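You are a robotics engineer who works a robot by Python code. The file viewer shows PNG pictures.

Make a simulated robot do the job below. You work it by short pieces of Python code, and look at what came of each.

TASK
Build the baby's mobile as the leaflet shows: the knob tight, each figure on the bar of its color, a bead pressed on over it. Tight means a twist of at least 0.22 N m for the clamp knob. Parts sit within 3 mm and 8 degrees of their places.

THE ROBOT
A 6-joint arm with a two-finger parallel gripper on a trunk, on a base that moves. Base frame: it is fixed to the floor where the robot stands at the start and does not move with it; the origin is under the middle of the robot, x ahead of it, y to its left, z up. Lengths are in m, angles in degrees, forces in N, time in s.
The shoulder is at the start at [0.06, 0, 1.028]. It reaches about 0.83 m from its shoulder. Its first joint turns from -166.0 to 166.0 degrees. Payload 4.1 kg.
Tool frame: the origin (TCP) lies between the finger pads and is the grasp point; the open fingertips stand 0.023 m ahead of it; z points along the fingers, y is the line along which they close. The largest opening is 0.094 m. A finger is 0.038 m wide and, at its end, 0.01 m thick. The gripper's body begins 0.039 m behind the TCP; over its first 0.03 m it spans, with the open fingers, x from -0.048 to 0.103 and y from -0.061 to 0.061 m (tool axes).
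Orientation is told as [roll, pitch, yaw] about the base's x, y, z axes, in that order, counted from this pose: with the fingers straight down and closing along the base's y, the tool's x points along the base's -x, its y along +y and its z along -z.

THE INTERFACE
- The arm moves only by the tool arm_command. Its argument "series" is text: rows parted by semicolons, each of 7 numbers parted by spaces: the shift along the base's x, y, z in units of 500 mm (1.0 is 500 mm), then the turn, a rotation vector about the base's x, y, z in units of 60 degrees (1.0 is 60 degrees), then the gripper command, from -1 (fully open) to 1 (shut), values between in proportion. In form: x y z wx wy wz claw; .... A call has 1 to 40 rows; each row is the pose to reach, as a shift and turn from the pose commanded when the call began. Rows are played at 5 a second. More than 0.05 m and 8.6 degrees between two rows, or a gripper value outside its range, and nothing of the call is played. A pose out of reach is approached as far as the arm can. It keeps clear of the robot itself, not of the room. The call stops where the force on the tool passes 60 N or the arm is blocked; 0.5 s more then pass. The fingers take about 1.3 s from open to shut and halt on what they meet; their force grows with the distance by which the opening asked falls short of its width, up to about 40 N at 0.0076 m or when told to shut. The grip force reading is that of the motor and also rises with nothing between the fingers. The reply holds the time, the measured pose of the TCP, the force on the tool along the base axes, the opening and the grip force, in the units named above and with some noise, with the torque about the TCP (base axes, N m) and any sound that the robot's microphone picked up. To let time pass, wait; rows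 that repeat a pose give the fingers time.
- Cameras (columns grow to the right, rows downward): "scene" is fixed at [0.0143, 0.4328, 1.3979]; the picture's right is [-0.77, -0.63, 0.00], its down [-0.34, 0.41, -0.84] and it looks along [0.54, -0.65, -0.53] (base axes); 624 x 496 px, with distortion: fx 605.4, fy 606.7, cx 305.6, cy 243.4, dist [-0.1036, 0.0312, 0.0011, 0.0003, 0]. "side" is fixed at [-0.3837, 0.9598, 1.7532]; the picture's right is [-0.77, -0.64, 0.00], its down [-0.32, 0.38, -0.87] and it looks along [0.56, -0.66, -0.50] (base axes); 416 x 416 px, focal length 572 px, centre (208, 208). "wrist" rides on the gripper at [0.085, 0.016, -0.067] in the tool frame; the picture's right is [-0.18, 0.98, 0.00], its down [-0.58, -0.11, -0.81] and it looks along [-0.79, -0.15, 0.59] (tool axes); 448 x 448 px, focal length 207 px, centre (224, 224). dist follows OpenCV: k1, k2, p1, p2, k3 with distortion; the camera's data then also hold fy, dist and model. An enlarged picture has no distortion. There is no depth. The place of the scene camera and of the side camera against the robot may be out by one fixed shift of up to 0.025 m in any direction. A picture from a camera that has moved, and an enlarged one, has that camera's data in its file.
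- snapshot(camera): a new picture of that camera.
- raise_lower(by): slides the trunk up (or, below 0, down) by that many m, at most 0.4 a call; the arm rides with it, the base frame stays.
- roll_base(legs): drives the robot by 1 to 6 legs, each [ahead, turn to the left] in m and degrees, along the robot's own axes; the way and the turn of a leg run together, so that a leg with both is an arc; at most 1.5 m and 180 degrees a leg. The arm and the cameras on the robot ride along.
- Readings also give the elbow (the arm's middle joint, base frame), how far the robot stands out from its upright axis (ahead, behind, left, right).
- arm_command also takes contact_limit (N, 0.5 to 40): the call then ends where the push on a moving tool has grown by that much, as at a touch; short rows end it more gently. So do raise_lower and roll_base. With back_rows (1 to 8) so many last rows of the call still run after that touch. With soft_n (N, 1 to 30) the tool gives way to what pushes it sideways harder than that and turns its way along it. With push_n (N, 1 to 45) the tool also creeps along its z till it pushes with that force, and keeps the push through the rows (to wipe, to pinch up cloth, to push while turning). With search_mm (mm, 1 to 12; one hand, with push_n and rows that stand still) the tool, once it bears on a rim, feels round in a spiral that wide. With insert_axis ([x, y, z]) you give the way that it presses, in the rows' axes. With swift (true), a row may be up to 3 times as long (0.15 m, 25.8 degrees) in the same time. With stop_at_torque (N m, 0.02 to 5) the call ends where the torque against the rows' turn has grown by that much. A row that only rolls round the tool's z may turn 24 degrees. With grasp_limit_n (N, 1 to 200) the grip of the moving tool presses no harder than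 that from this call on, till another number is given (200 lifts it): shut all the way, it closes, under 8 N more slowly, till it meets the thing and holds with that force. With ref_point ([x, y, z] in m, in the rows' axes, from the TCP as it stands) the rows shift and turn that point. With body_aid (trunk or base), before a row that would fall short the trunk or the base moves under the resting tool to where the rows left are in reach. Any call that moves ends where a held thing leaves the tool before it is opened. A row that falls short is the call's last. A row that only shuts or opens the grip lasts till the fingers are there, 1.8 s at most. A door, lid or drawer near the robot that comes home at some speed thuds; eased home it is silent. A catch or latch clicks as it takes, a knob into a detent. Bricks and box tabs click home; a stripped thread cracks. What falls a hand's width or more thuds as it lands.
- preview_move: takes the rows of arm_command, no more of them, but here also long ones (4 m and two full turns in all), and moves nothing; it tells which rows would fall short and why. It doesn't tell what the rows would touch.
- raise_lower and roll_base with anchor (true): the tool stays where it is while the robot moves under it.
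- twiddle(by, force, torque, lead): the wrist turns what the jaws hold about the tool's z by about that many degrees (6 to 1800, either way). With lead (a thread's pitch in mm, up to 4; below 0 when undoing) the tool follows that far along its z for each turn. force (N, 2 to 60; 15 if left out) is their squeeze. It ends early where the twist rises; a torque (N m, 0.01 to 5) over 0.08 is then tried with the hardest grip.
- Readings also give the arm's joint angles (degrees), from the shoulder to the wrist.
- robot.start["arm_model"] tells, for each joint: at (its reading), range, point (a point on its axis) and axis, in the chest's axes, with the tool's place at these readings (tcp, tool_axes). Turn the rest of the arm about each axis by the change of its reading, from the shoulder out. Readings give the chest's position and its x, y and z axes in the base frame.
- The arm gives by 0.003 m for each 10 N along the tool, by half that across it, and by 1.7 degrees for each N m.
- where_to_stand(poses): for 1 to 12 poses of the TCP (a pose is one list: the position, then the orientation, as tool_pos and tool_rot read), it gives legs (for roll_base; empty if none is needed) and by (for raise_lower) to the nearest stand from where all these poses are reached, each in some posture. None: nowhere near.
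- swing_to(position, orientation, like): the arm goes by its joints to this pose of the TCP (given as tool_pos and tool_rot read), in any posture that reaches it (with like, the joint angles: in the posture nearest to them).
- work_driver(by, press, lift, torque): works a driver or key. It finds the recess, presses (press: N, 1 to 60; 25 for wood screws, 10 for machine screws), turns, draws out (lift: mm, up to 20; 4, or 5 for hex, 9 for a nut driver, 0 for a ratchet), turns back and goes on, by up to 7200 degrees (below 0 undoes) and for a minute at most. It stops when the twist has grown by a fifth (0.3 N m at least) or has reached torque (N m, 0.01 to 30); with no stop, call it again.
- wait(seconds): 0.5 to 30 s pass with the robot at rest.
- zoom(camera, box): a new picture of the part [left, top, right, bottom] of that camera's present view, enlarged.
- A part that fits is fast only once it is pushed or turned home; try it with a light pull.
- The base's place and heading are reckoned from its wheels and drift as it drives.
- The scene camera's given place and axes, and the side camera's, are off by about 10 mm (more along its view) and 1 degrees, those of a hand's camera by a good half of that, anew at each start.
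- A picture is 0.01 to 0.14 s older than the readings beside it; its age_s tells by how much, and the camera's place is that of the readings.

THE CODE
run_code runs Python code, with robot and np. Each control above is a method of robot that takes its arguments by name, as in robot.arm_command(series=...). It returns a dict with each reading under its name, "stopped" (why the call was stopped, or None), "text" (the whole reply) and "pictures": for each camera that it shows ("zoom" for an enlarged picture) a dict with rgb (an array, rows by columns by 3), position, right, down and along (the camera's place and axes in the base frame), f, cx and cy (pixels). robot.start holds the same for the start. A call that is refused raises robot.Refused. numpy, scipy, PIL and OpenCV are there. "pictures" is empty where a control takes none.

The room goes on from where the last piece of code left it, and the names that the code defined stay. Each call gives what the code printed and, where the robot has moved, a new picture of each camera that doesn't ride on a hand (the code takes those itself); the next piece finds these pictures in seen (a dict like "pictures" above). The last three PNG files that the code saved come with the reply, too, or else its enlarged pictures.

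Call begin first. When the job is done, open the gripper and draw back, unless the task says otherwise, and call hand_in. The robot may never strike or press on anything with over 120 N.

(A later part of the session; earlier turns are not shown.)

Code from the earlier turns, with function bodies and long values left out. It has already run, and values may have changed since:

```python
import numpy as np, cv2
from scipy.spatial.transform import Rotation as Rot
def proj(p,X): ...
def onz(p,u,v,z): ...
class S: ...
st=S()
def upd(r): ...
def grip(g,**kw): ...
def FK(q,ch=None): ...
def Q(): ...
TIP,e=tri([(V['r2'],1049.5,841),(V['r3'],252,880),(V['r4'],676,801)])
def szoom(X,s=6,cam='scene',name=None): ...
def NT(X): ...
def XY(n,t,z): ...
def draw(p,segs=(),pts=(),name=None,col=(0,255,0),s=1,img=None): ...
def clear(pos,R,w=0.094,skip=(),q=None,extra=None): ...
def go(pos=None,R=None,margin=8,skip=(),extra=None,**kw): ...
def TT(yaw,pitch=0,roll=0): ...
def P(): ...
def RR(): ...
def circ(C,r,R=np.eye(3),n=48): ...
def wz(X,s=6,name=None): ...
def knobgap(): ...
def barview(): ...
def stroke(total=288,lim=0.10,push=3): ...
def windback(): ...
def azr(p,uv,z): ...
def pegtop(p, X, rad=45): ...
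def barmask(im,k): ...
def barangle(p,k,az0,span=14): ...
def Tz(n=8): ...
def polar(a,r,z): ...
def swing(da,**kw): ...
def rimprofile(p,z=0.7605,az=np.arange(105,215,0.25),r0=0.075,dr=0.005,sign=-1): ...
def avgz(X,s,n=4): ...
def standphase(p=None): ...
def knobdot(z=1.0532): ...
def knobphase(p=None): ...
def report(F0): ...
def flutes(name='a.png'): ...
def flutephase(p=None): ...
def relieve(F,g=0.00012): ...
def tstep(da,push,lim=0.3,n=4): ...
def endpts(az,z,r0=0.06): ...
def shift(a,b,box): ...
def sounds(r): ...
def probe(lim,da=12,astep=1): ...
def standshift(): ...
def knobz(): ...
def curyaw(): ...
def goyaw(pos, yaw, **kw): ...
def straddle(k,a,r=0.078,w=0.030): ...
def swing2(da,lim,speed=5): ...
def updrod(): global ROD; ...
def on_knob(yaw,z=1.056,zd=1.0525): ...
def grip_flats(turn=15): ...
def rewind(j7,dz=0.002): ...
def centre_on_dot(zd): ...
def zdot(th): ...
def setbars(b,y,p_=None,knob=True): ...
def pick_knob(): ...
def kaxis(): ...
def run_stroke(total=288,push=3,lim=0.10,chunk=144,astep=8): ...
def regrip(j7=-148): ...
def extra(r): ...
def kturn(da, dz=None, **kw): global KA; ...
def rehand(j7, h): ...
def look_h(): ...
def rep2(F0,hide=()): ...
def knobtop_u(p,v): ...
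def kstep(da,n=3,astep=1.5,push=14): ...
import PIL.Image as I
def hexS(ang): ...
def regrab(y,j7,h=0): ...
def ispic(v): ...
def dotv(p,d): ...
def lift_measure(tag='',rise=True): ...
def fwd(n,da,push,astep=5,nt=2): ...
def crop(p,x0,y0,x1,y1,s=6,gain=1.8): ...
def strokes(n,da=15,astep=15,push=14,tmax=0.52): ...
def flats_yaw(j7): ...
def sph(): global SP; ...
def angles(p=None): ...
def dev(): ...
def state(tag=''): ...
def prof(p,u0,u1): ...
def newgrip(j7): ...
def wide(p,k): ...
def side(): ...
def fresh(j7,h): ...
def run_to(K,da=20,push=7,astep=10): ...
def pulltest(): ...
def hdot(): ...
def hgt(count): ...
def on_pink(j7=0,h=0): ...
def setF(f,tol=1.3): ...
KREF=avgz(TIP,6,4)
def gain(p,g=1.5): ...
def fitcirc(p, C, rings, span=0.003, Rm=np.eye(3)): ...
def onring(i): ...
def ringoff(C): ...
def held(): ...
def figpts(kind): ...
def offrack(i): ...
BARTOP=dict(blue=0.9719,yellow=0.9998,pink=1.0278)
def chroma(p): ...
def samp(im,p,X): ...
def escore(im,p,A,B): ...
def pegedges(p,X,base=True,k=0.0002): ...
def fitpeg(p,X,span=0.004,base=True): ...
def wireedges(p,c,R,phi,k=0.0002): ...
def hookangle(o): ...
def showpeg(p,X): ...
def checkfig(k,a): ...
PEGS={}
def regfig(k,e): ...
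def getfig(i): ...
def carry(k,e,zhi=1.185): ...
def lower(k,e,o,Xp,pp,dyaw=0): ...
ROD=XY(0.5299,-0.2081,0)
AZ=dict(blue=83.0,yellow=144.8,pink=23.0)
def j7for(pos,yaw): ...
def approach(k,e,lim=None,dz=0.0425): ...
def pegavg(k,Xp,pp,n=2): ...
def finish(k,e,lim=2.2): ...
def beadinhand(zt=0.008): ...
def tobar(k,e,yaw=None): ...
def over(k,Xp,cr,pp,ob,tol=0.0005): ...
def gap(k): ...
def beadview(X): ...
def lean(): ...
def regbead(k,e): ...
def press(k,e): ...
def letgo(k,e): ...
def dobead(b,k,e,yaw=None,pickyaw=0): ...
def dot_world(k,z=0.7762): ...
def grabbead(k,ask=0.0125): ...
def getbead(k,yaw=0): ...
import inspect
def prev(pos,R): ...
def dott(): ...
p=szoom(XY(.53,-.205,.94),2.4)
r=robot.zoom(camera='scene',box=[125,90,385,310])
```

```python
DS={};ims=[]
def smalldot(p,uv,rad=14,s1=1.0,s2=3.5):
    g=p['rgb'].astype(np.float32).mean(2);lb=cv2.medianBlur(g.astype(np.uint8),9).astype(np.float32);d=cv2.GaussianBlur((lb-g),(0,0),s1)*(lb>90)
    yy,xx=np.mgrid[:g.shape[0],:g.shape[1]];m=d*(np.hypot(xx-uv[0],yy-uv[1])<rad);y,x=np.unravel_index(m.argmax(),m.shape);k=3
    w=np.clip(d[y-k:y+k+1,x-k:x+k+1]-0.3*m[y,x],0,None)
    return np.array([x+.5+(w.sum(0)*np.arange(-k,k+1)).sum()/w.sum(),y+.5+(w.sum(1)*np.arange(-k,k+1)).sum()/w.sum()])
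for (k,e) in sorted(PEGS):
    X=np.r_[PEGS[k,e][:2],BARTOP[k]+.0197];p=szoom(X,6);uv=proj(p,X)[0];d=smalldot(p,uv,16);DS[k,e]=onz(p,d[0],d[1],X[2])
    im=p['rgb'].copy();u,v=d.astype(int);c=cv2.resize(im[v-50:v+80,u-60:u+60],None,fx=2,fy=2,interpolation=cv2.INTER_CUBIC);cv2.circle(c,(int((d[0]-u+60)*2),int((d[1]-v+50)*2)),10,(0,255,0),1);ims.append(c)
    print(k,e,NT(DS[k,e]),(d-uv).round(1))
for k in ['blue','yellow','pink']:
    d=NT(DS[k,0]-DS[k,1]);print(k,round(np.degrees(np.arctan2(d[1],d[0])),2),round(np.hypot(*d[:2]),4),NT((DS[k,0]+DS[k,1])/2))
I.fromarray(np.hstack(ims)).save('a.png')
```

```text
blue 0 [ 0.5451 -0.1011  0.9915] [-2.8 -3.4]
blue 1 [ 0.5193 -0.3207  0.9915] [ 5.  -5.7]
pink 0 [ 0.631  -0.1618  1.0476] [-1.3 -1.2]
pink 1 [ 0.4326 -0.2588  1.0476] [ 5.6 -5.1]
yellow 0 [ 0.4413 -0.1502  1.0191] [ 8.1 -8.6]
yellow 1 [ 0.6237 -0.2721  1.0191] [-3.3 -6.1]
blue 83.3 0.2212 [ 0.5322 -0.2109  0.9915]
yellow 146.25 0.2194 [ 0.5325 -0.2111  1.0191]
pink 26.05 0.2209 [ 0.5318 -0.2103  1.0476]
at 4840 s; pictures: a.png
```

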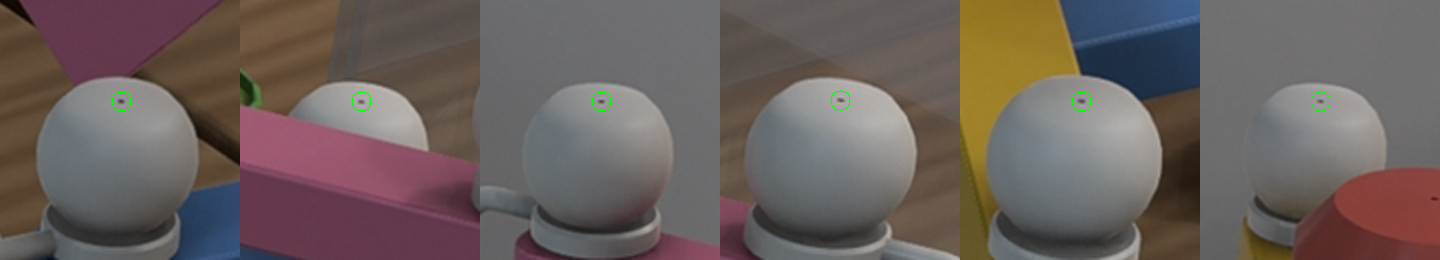

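```python
AX=np.r_[ROD[:2],0];TOP={}
def topview(k,yaw,h=0.20,pitch=15):
    R=TT(yaw,pitch);cam=np.r_[AX[:2],BARTOP['pink']+h];pos=cam-R@[0.085,0.016,-0.067]
    goyaw(np.r_[pos[:2],1.2],yaw,step=0.02,astep=7,hold=0,margin=30)
    go(pos,R,step=0.015,astep=4,hold=3,margin=30);print(k,NT(P()),Q())
    out=[];D=[]
    for e in (0,1):
        X=np.r_[PEGS[k,e][:2],BARTOP[k]+.0197];p=wz(X,6);uv=proj(p,X)[0];d=smalldot(p,uv,25);D.append(onz(p,d[0],d[1],X[2]));TOP[k,e]=p
    u=(D[0]-D[1]);L=np.linalg.norm(u);u/=L;az=np.degrees(np.arctan2(*NT(u)[1::-1]));print(k,'az',round(az,2),'len',round(L,4),NT((D[0]+D[1])/2))
    for e,s in ((0,1),(1,-1)):
        B=np.r_[D[e][:2],BARTOP[k]+.002];lines=[]
        for a in (-8,8):
            v=Rot.from_euler('z',a,degrees=True).apply(u*s);lines.append(np.array([B+v*.018,B+v*.04]))
        out.append(draw(TOP[k,e],lines+[circ(D[e],.001)],s=1))
    go(np.r_[P()[:2],1.2],TT(yaw),step=0.015,astep=4,hold=0,margin=30)
    return np.hstack(out)
imb=topview('blue',-7);imy=topview('yellow',55.5);imp=topview('pink',-65)
I.fromarray(np.vstack([imb,imy,imp])).save('a.png')
```

```text
Traceback (most recent call last):
  File "code30", line 70, in pathcheck
    p=p0+(pos-p0)*s;Ri=Rot.from_rotvec(rv*s).as_matrix()@Ra;q,e=IK(p,Ri,q);emax=max(emax,e)
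                                                                ~~^^^^^^^^
  File "code12", line 22, in IK
    s=least_squares(f,np.clip(q0,lo+.01,RG[:,1]-.01),bounds=(lo,RG[:,1]))
  File "code12", line 20, in f
    p,Rq,_=FK(q,ch);return np.r_[(p-pos)*1000,np.degrees(Rot.from_matrix(Rq@R.T).as_rotvec())*3]
           ~~^^^^^^
  File "code12", line 12, in FK
    Ri=Rot.from_rotvec(AX[i]*np.radians(q[i]-AT[i])).as_matrix()
       ~~~~~~~~~~~~~~~^^^^^^^^^^^^^^^^^^^^^^^^^^^^^^
ValueError: Expected `rot_vec` to have shape (3,) or (N, 3), got ()
at 4840 s; pictures: none, as the robot has not moved
```

```python
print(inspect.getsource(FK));am=robot.start['arm_model'];print(am if len(str(am))<1500 else str(am)[:1500])
```

```text
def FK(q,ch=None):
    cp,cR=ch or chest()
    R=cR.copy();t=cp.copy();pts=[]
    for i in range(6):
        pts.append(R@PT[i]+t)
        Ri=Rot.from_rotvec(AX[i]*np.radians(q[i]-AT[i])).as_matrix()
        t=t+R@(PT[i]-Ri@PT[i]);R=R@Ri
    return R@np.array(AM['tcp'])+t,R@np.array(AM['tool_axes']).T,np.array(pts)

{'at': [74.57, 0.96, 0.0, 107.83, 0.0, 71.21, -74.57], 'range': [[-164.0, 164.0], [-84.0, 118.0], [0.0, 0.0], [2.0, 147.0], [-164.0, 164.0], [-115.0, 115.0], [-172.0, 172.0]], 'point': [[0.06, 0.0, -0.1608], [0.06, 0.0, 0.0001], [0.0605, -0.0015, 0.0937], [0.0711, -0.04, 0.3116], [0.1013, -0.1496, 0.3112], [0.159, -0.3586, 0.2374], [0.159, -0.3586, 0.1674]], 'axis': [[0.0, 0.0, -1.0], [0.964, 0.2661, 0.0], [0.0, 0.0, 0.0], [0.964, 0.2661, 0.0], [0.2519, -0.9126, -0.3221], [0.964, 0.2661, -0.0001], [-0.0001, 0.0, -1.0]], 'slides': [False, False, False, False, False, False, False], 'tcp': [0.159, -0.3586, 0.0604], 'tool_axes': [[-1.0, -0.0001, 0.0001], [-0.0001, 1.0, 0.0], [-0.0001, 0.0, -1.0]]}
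at 4840 s; pictures: none, as the robot has not moved
```

```python
AX=np.array([am['axis'][i] for i in (0,1,3,4,5,6)],float);AX/=np.linalg.norm(AX,axis=1)[:,None]
pf,Rf,_=FK(Q());print(pf-P(),np.degrees(Rot.from_matrix(Rf@RR().T).as_rotvec()));assert np.linalg.norm(pf-P())<.006
def topview(k,yaw,h=0.20,pitch=15):
    R=TT(yaw,pitch);cam=np.r_[ROD[:2],BARTOP['pink']+h];pos=cam-R@[0.085,0.016,-0.067]
    goyaw(np.r_[pos[:2],1.2],yaw,step=0.02,astep=7,hold=0,margin=30)
    go(pos,R,step=0.015,astep=4,hold=3,margin=30);print(k,NT(P()),Q())
    out=[];D=[]
    for e in (0,1):
        X=np.r_[PEGS[k,e][:2],BARTOP[k]+.0197];p=wz(X,6);uv=proj(p,X)[0];d=smalldot(p,uv,25);D.append(onz(p,d[0],d[1],X[2]));TOP[k,e]=p
    u=(D[0]-D[1]);L=np.linalg.norm(u);u/=L;az=np.degrees(np.arctan2(*NT(u)[1::-1]));print(k,'az',round(az,2),'len',round(L,4),NT((D[0]+D[1])/2))
    for e,s in ((0,1),(1,-1)):
        B=np.r_[D[e][:2],BARTOP[k]+.002];lines=[]
        for a in (-8,8):
            v=Rot.from_euler('z',a,degrees=True).apply(u*s);lines.append(np.array([B+v*.018,B+v*.04]))
        out.append(draw(TOP[k,e],lines+[circ(D[e],.001)],s=1))
    go(np.r_[P()[:2],1.2],TT(yaw),step=0.015,astep=4,hold=0,margin=30)
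    return np.hstack(out)
imb=topview('blue',-7);imy=topview('yellow',55.5);imp=topview('pink',-65)
I.fromarray(np.vstack([imb,imy,imp])).save('a.png')
```

```text
[-0.0003 -0.0004 -0.0009] [0.0246 0.0406 0.0433]
blue [ 0.5902 -0.2307  1.1402] [ 13.6  28.5  61.1  -2.  105.5  -7.2]
blue az 83.43 len 0.2197 [ 0.5302 -0.2086  0.9915]
yellow [ 0.5802 -0.1644  1.1413] [  1.4  18.4  76.1 -12.5  93.8 -57. ]
Traceback (most recent call last):
  File "code332", line 18, in <module>
    imb=topview('blue',-7);imy=topview('yellow',55.5);imp=topview('pink',-65)
                               ~~~~~~~^^^^^^^^^^^^^^^
  File "code332", line 9, in topview
    X=np.r_[PEGS[k,e][:2],BARTOP[k]+.0197];p=wz(X,6);uv=proj(p,X)[0];d=smalldot(p,uv,25);D.append(onz(p,d[0],d[1],X[2]));TOP[k,e]=p
                                                                       ~~~~~~~~^^^^^^^^^
  File "code329", line 6, in smalldot
    return np.array([x+.5+(w.sum(0)*np.arange(-k,k+1)).sum()/w.sum(),y+.5+(w.sum(1)*np.arange(-k,k+1)).sum()/w.sum()])
                           ~~~~~~~~^~~~~~~~~~~~~~~~~~
ValueError: operands could not be broadcast together with shapes (0,) (7,)
at 4849 s; pictures: scene, side, 7382_zoom.png, 7384_zoom.png, 7389_zoom.png
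```

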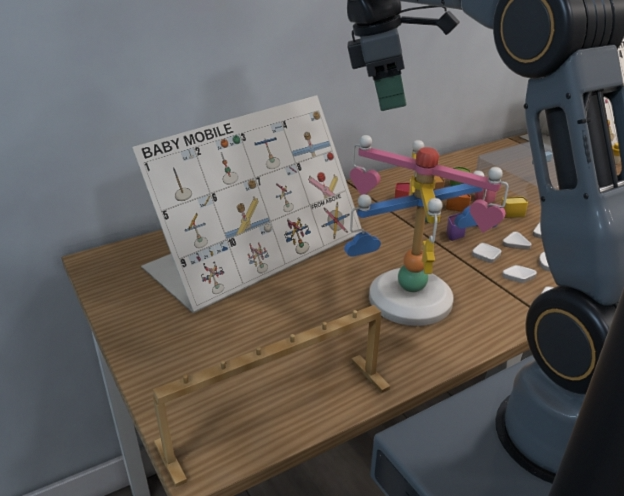

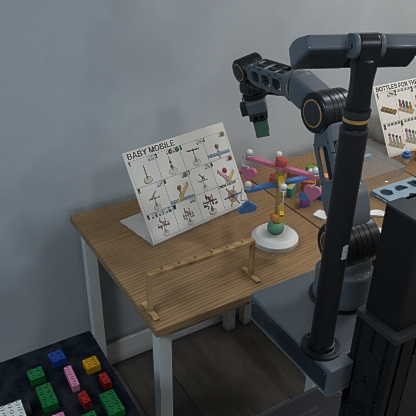

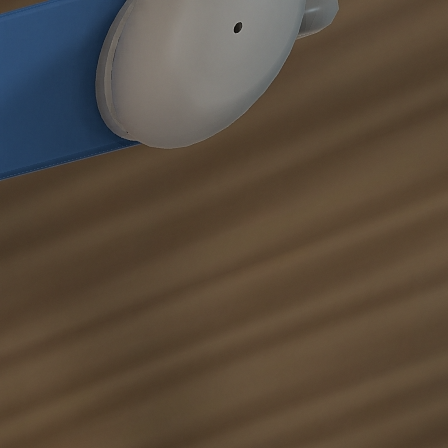

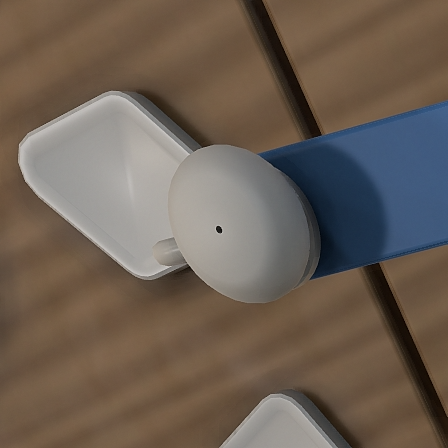

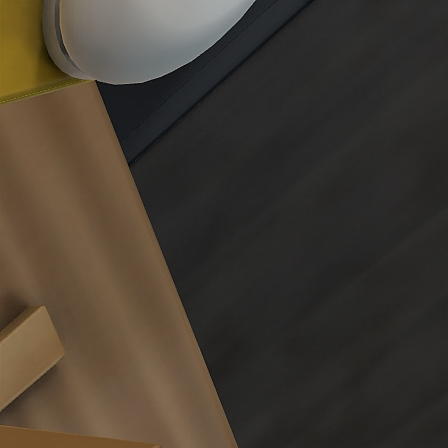

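```python
BAZ={'blue':83.3,'yellow':145.6,'pink':25.4}
def endview(k,e,yaw,h=0.19,pitch=22):
    a=BAZ[k]+180*e;u=XY(np.cos(np.radians(a)),np.sin(np.radians(a)),0);c0=np.r_[ROD[:2],0]
    R=TT(yaw,pitch);cam=c0+u*.16+[0,0,BARTOP['pink']+h];pos=cam-R@[0.085,0.016,-0.067]
    go(pos,R,step=0.018,astep=5,hold=3,margin=40)
    X=c0+u*.11+[0,0,BARTOP[k]+.0197];p=wz(c0+u*.12+[0,0,BARTOP[k]-.01],5);d=smalldot(p,proj(p,X)[0],22);D=onz(p,d[0],d[1],X[2]);DS[k,e,'w']=D
    B=np.r_[D[:2],BARTOP[k]+.002];lines=[]
    for an in (-8,8):
        v=Rot.from_euler('z',an,degrees=True).apply(u);lines.append(np.array([B+v*.014,B+v*.04]))
    print(k,e,NT(D),Q().round(0));return draw(p,lines+[circ(D,.001)],s=1)
EV={}
for k,yaw in (('yellow',55.5),('blue',-7),('pink',-65)):
    for e in ((0,1) if k!='blue' else (1,0)):
        try: EV[k,e]=endview(k,e,yaw)
        except RuntimeError as ex: print(k,e,ex);EV[k,e]=np.zeros((448,448,3),np.uint8)
I.fromarray(np.vstack([np.hstack([EV[k,e] for k in ('blue','yellow','pink')]) for e in (0,1)])).save('a.png')
for k in BAZ:
    if (k,0,'w') in DS and (k,1,'w') in DS:
        d=NT(DS[k,0,'w']-DS[k,1,'w']);print(k,round(np.degrees(np.arctan2(d[1],d[0])),2),round(np.hypot(*d[:2]),4))
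```

```text
yellow 0 [ 0.4389 -0.1462  1.0191] [-14.  -4. 107. -15.  93. -40.]
yellow 1 not safe: [(44.9, 'bead_yellow0', 'upper', 1.0), (50.8, 'yellow0', 'upper', 1.0), (52.3, 'bead_pink0', 'tip-1', 0.58)] ik 15.3 [  9.  59.  13. -22. 113. -73.]
blue 1 [ 0.5187 -0.3192  0.9915] [ 30.  42.  44.  -9. 115. -26.]
blue 0 [ 0.543  -0.0996  0.9915] [ -4.  32.  60.   4. 110.  12.]
pink 0 not safe: [(48.6, 'bead_pink0', 'tip-1', 0.58), (56.2, 'pink', 'tip-1', 0.5), (65.1, 'pink0', 'tip-1', 0.58)] ik 2.7 [ 14.  52.  25.  19. 115.  57.]
pink 1 [ 0.4305 -0.2569  1.0476] [44.  5. 97.  8. 98. 20.]
blue 83.67 0.2209
at 4865 s; pictures: scene, side, a.png
```

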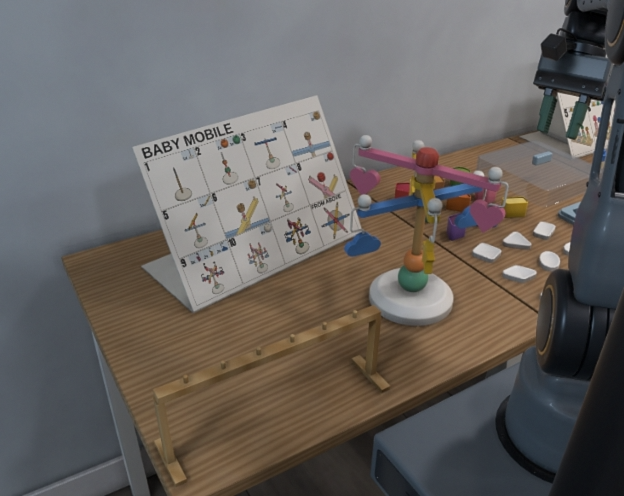

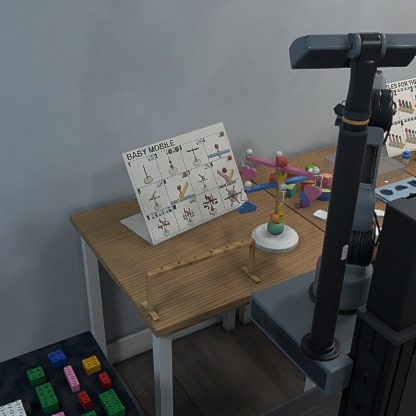

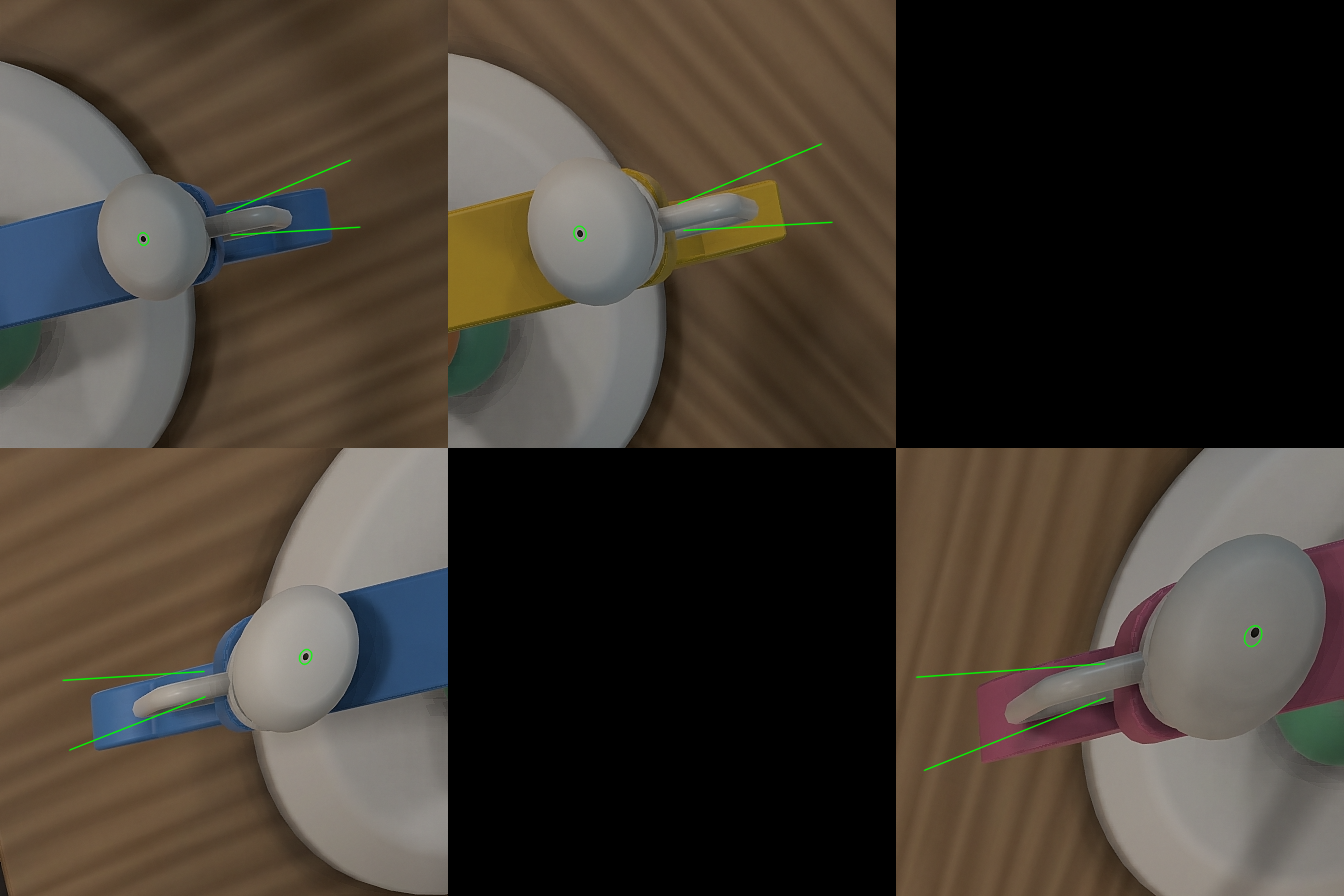

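```python
go(np.r_[P()[:2],1.16],TT(-65),step=0.015,astep=4,hold=0,margin=40)
def endview2(k,e):
    a=BAZ[k]+180*e;u=XY(np.cos(np.radians(a)),np.sin(np.radians(a)),0);c0=np.r_[ROD[:2],0];yaw=a+180
    R=TT(yaw);cam=c0+u*.19+[0,0,1.20];pos=cam-R@[0.085,0.016,-0.067]
    goyaw(pos,yaw,step=0.018,astep=7,hold=3,margin=40)
    X=c0+u*.11+[0,0,BARTOP[k]+.0197];p=wz(c0+u*.12+[0,0,BARTOP[k]-.01],5);d=smalldot(p,proj(p,X)[0],22);D=onz(p,d[0],d[1],X[2]);DS[k,e,'w']=D
    B=np.r_[D[:2],BARTOP[k]+.002];lines=[]
    for an in (-8,8):
        v=Rot.from_euler('z',an,degrees=True).apply(u);lines.append(np.array([B+v*.014,B+v*.04]))
    print(k,e,NT(D),Q().round(0));return draw(p,lines+[circ(D,.001)],s=1)
for k,e in (('pink',0),('yellow',1)):
    try: EV[k,e]=endview2(k,e)
    except RuntimeError as ex: print(k,e,ex)
I.fromarray(np.hstack([EV['pink',0],EV['yellow',1]])).save('a.png')
for k in BAZ:
    if (k,0,'w') in DS and (k,1,'w') in DS:
        d=NT(DS[k,0,'w']-DS[k,1,'w']);print(k,round(np.degrees(np.arctan2(d[1],d[0])),2),round(np.hypot(*d[:2]),4))
```

```text
pink 0 [ 0.628  -0.1601  1.0476] [  4.  21.  73.   0.  86. 150.]
yellow 1 [ 0.6201 -0.269   1.0191] [  16.   27.   64.   -0.   89. -162.]
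blue 83.67 0.2209
yellow 145.88 0.2188
pink 26.1 0.2199
at 4881 s; pictures: scene, side, a.png
```

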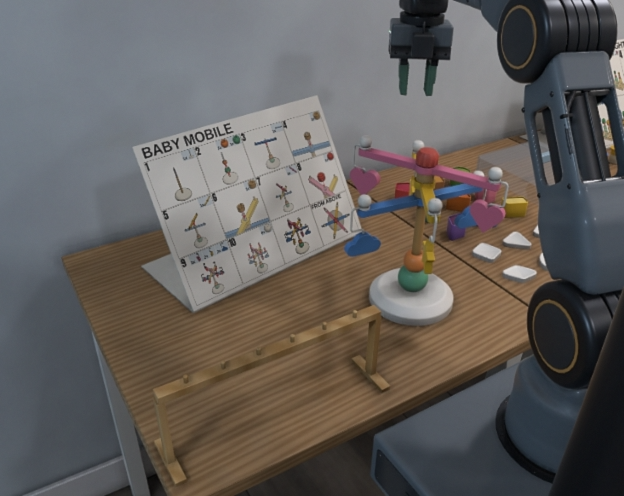

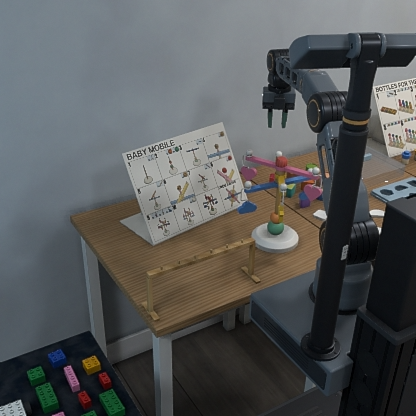

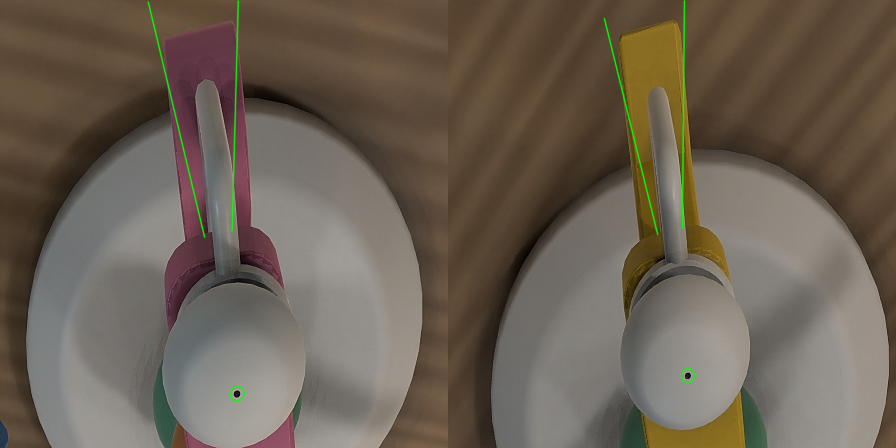

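```python
go(np.r_[P()[:2],1.18],RR(),step=0.015,hold=0,margin=40)
goyaw(XY(.42,.16,1.15),0,step=0.02,astep=7,hold=1,margin=40)
grip(-1);upd(robot.wait(seconds=10));print(st.r['width'],NT(P()),Q(),clear(P(),RR(),q=Q())[:3])
print(dev(),knobphase(),hdot())
p=szoom(TIP,6);kr=KREF['rgb'] if isinstance(KREF,dict) else KREF
I.fromarray(np.hstack([np.clip(kr,0,255).astype(np.uint8),p['rgb']])).save('a.png')
s0=robot.start['pictures'];I.fromarray(np.hstack([s0['scene']['rgb'],robot.snapshot(camera='scene')['pictures']['scene']['rgb']])).save('b.png')
I.fromarray(cv2.resize(np.hstack([s0['side']['rgb'],robot.snapshot(camera='side')['pictures']['side']['rgb']]),None,fx=1.5,fy=1.5,interpolation=cv2.INTER_CUBIC)).save('c.png')
```

```text
0.0936 [0.4185 0.1575 1.1502] [-43.8   3.   93.2   0.2  84.   43.2] [(197.3, 'yellow0', 'upper'), (219.3, 'bead_yellow0', 'upper'), (220.2, 'yellow', 'upper')]
[0.26 2.26 0.64] (np.float64(8.0), np.float64(0.0142)) ('h', np.float64(-0.162), 'x', np.float64(0.555), np.float64(-0.105), array([ 7.2081, -2.5805]))
at 4899 s; pictures: scene, side, a.png, b.png, c.png
```

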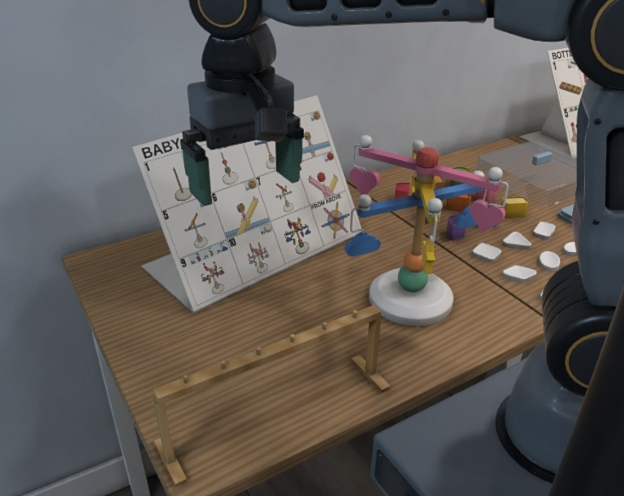

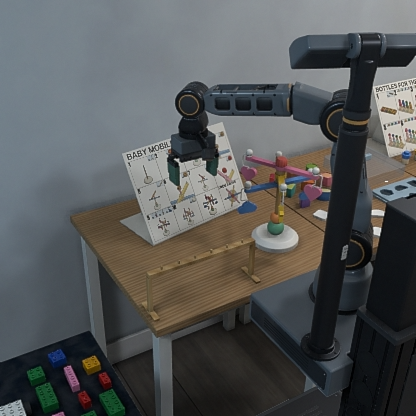

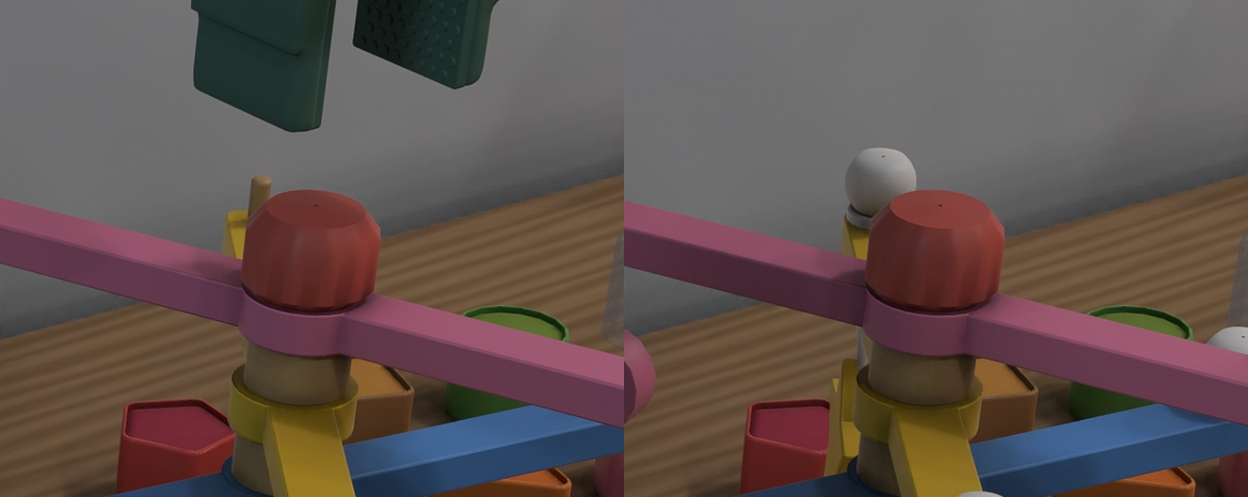

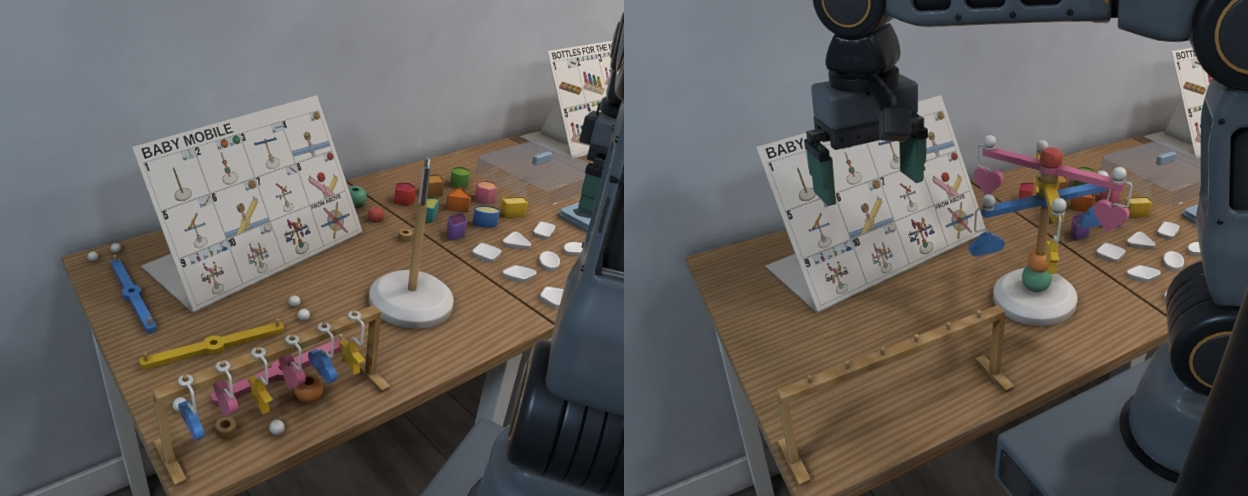

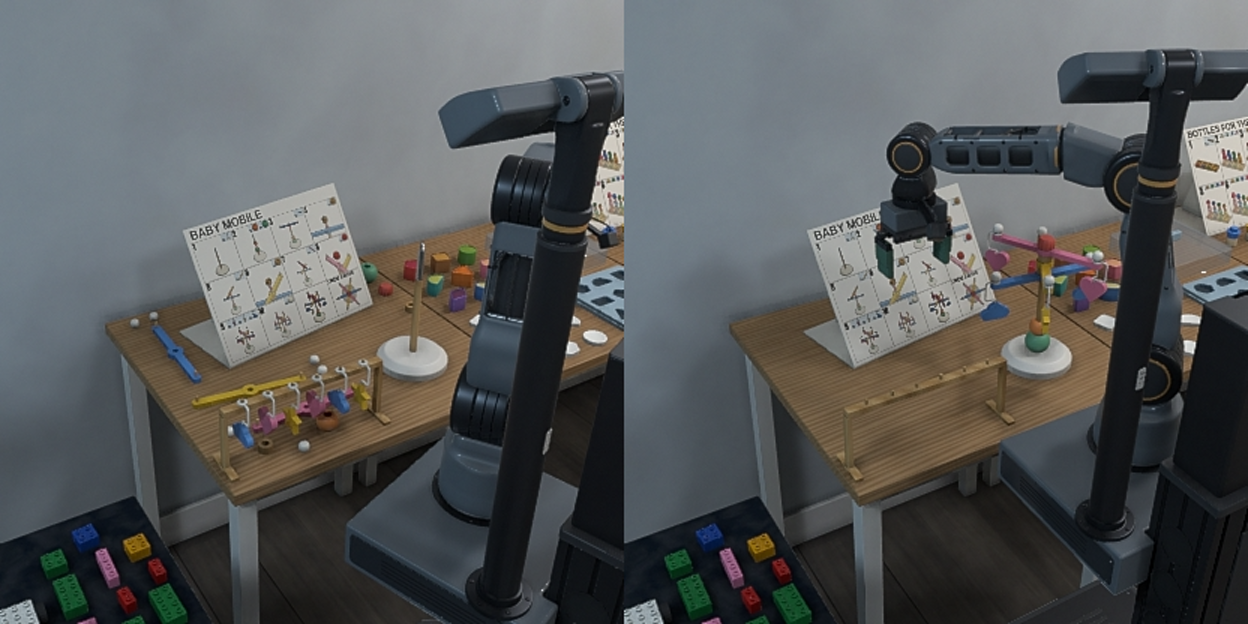

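Request:
hand_in()

```text
Handed in.
```

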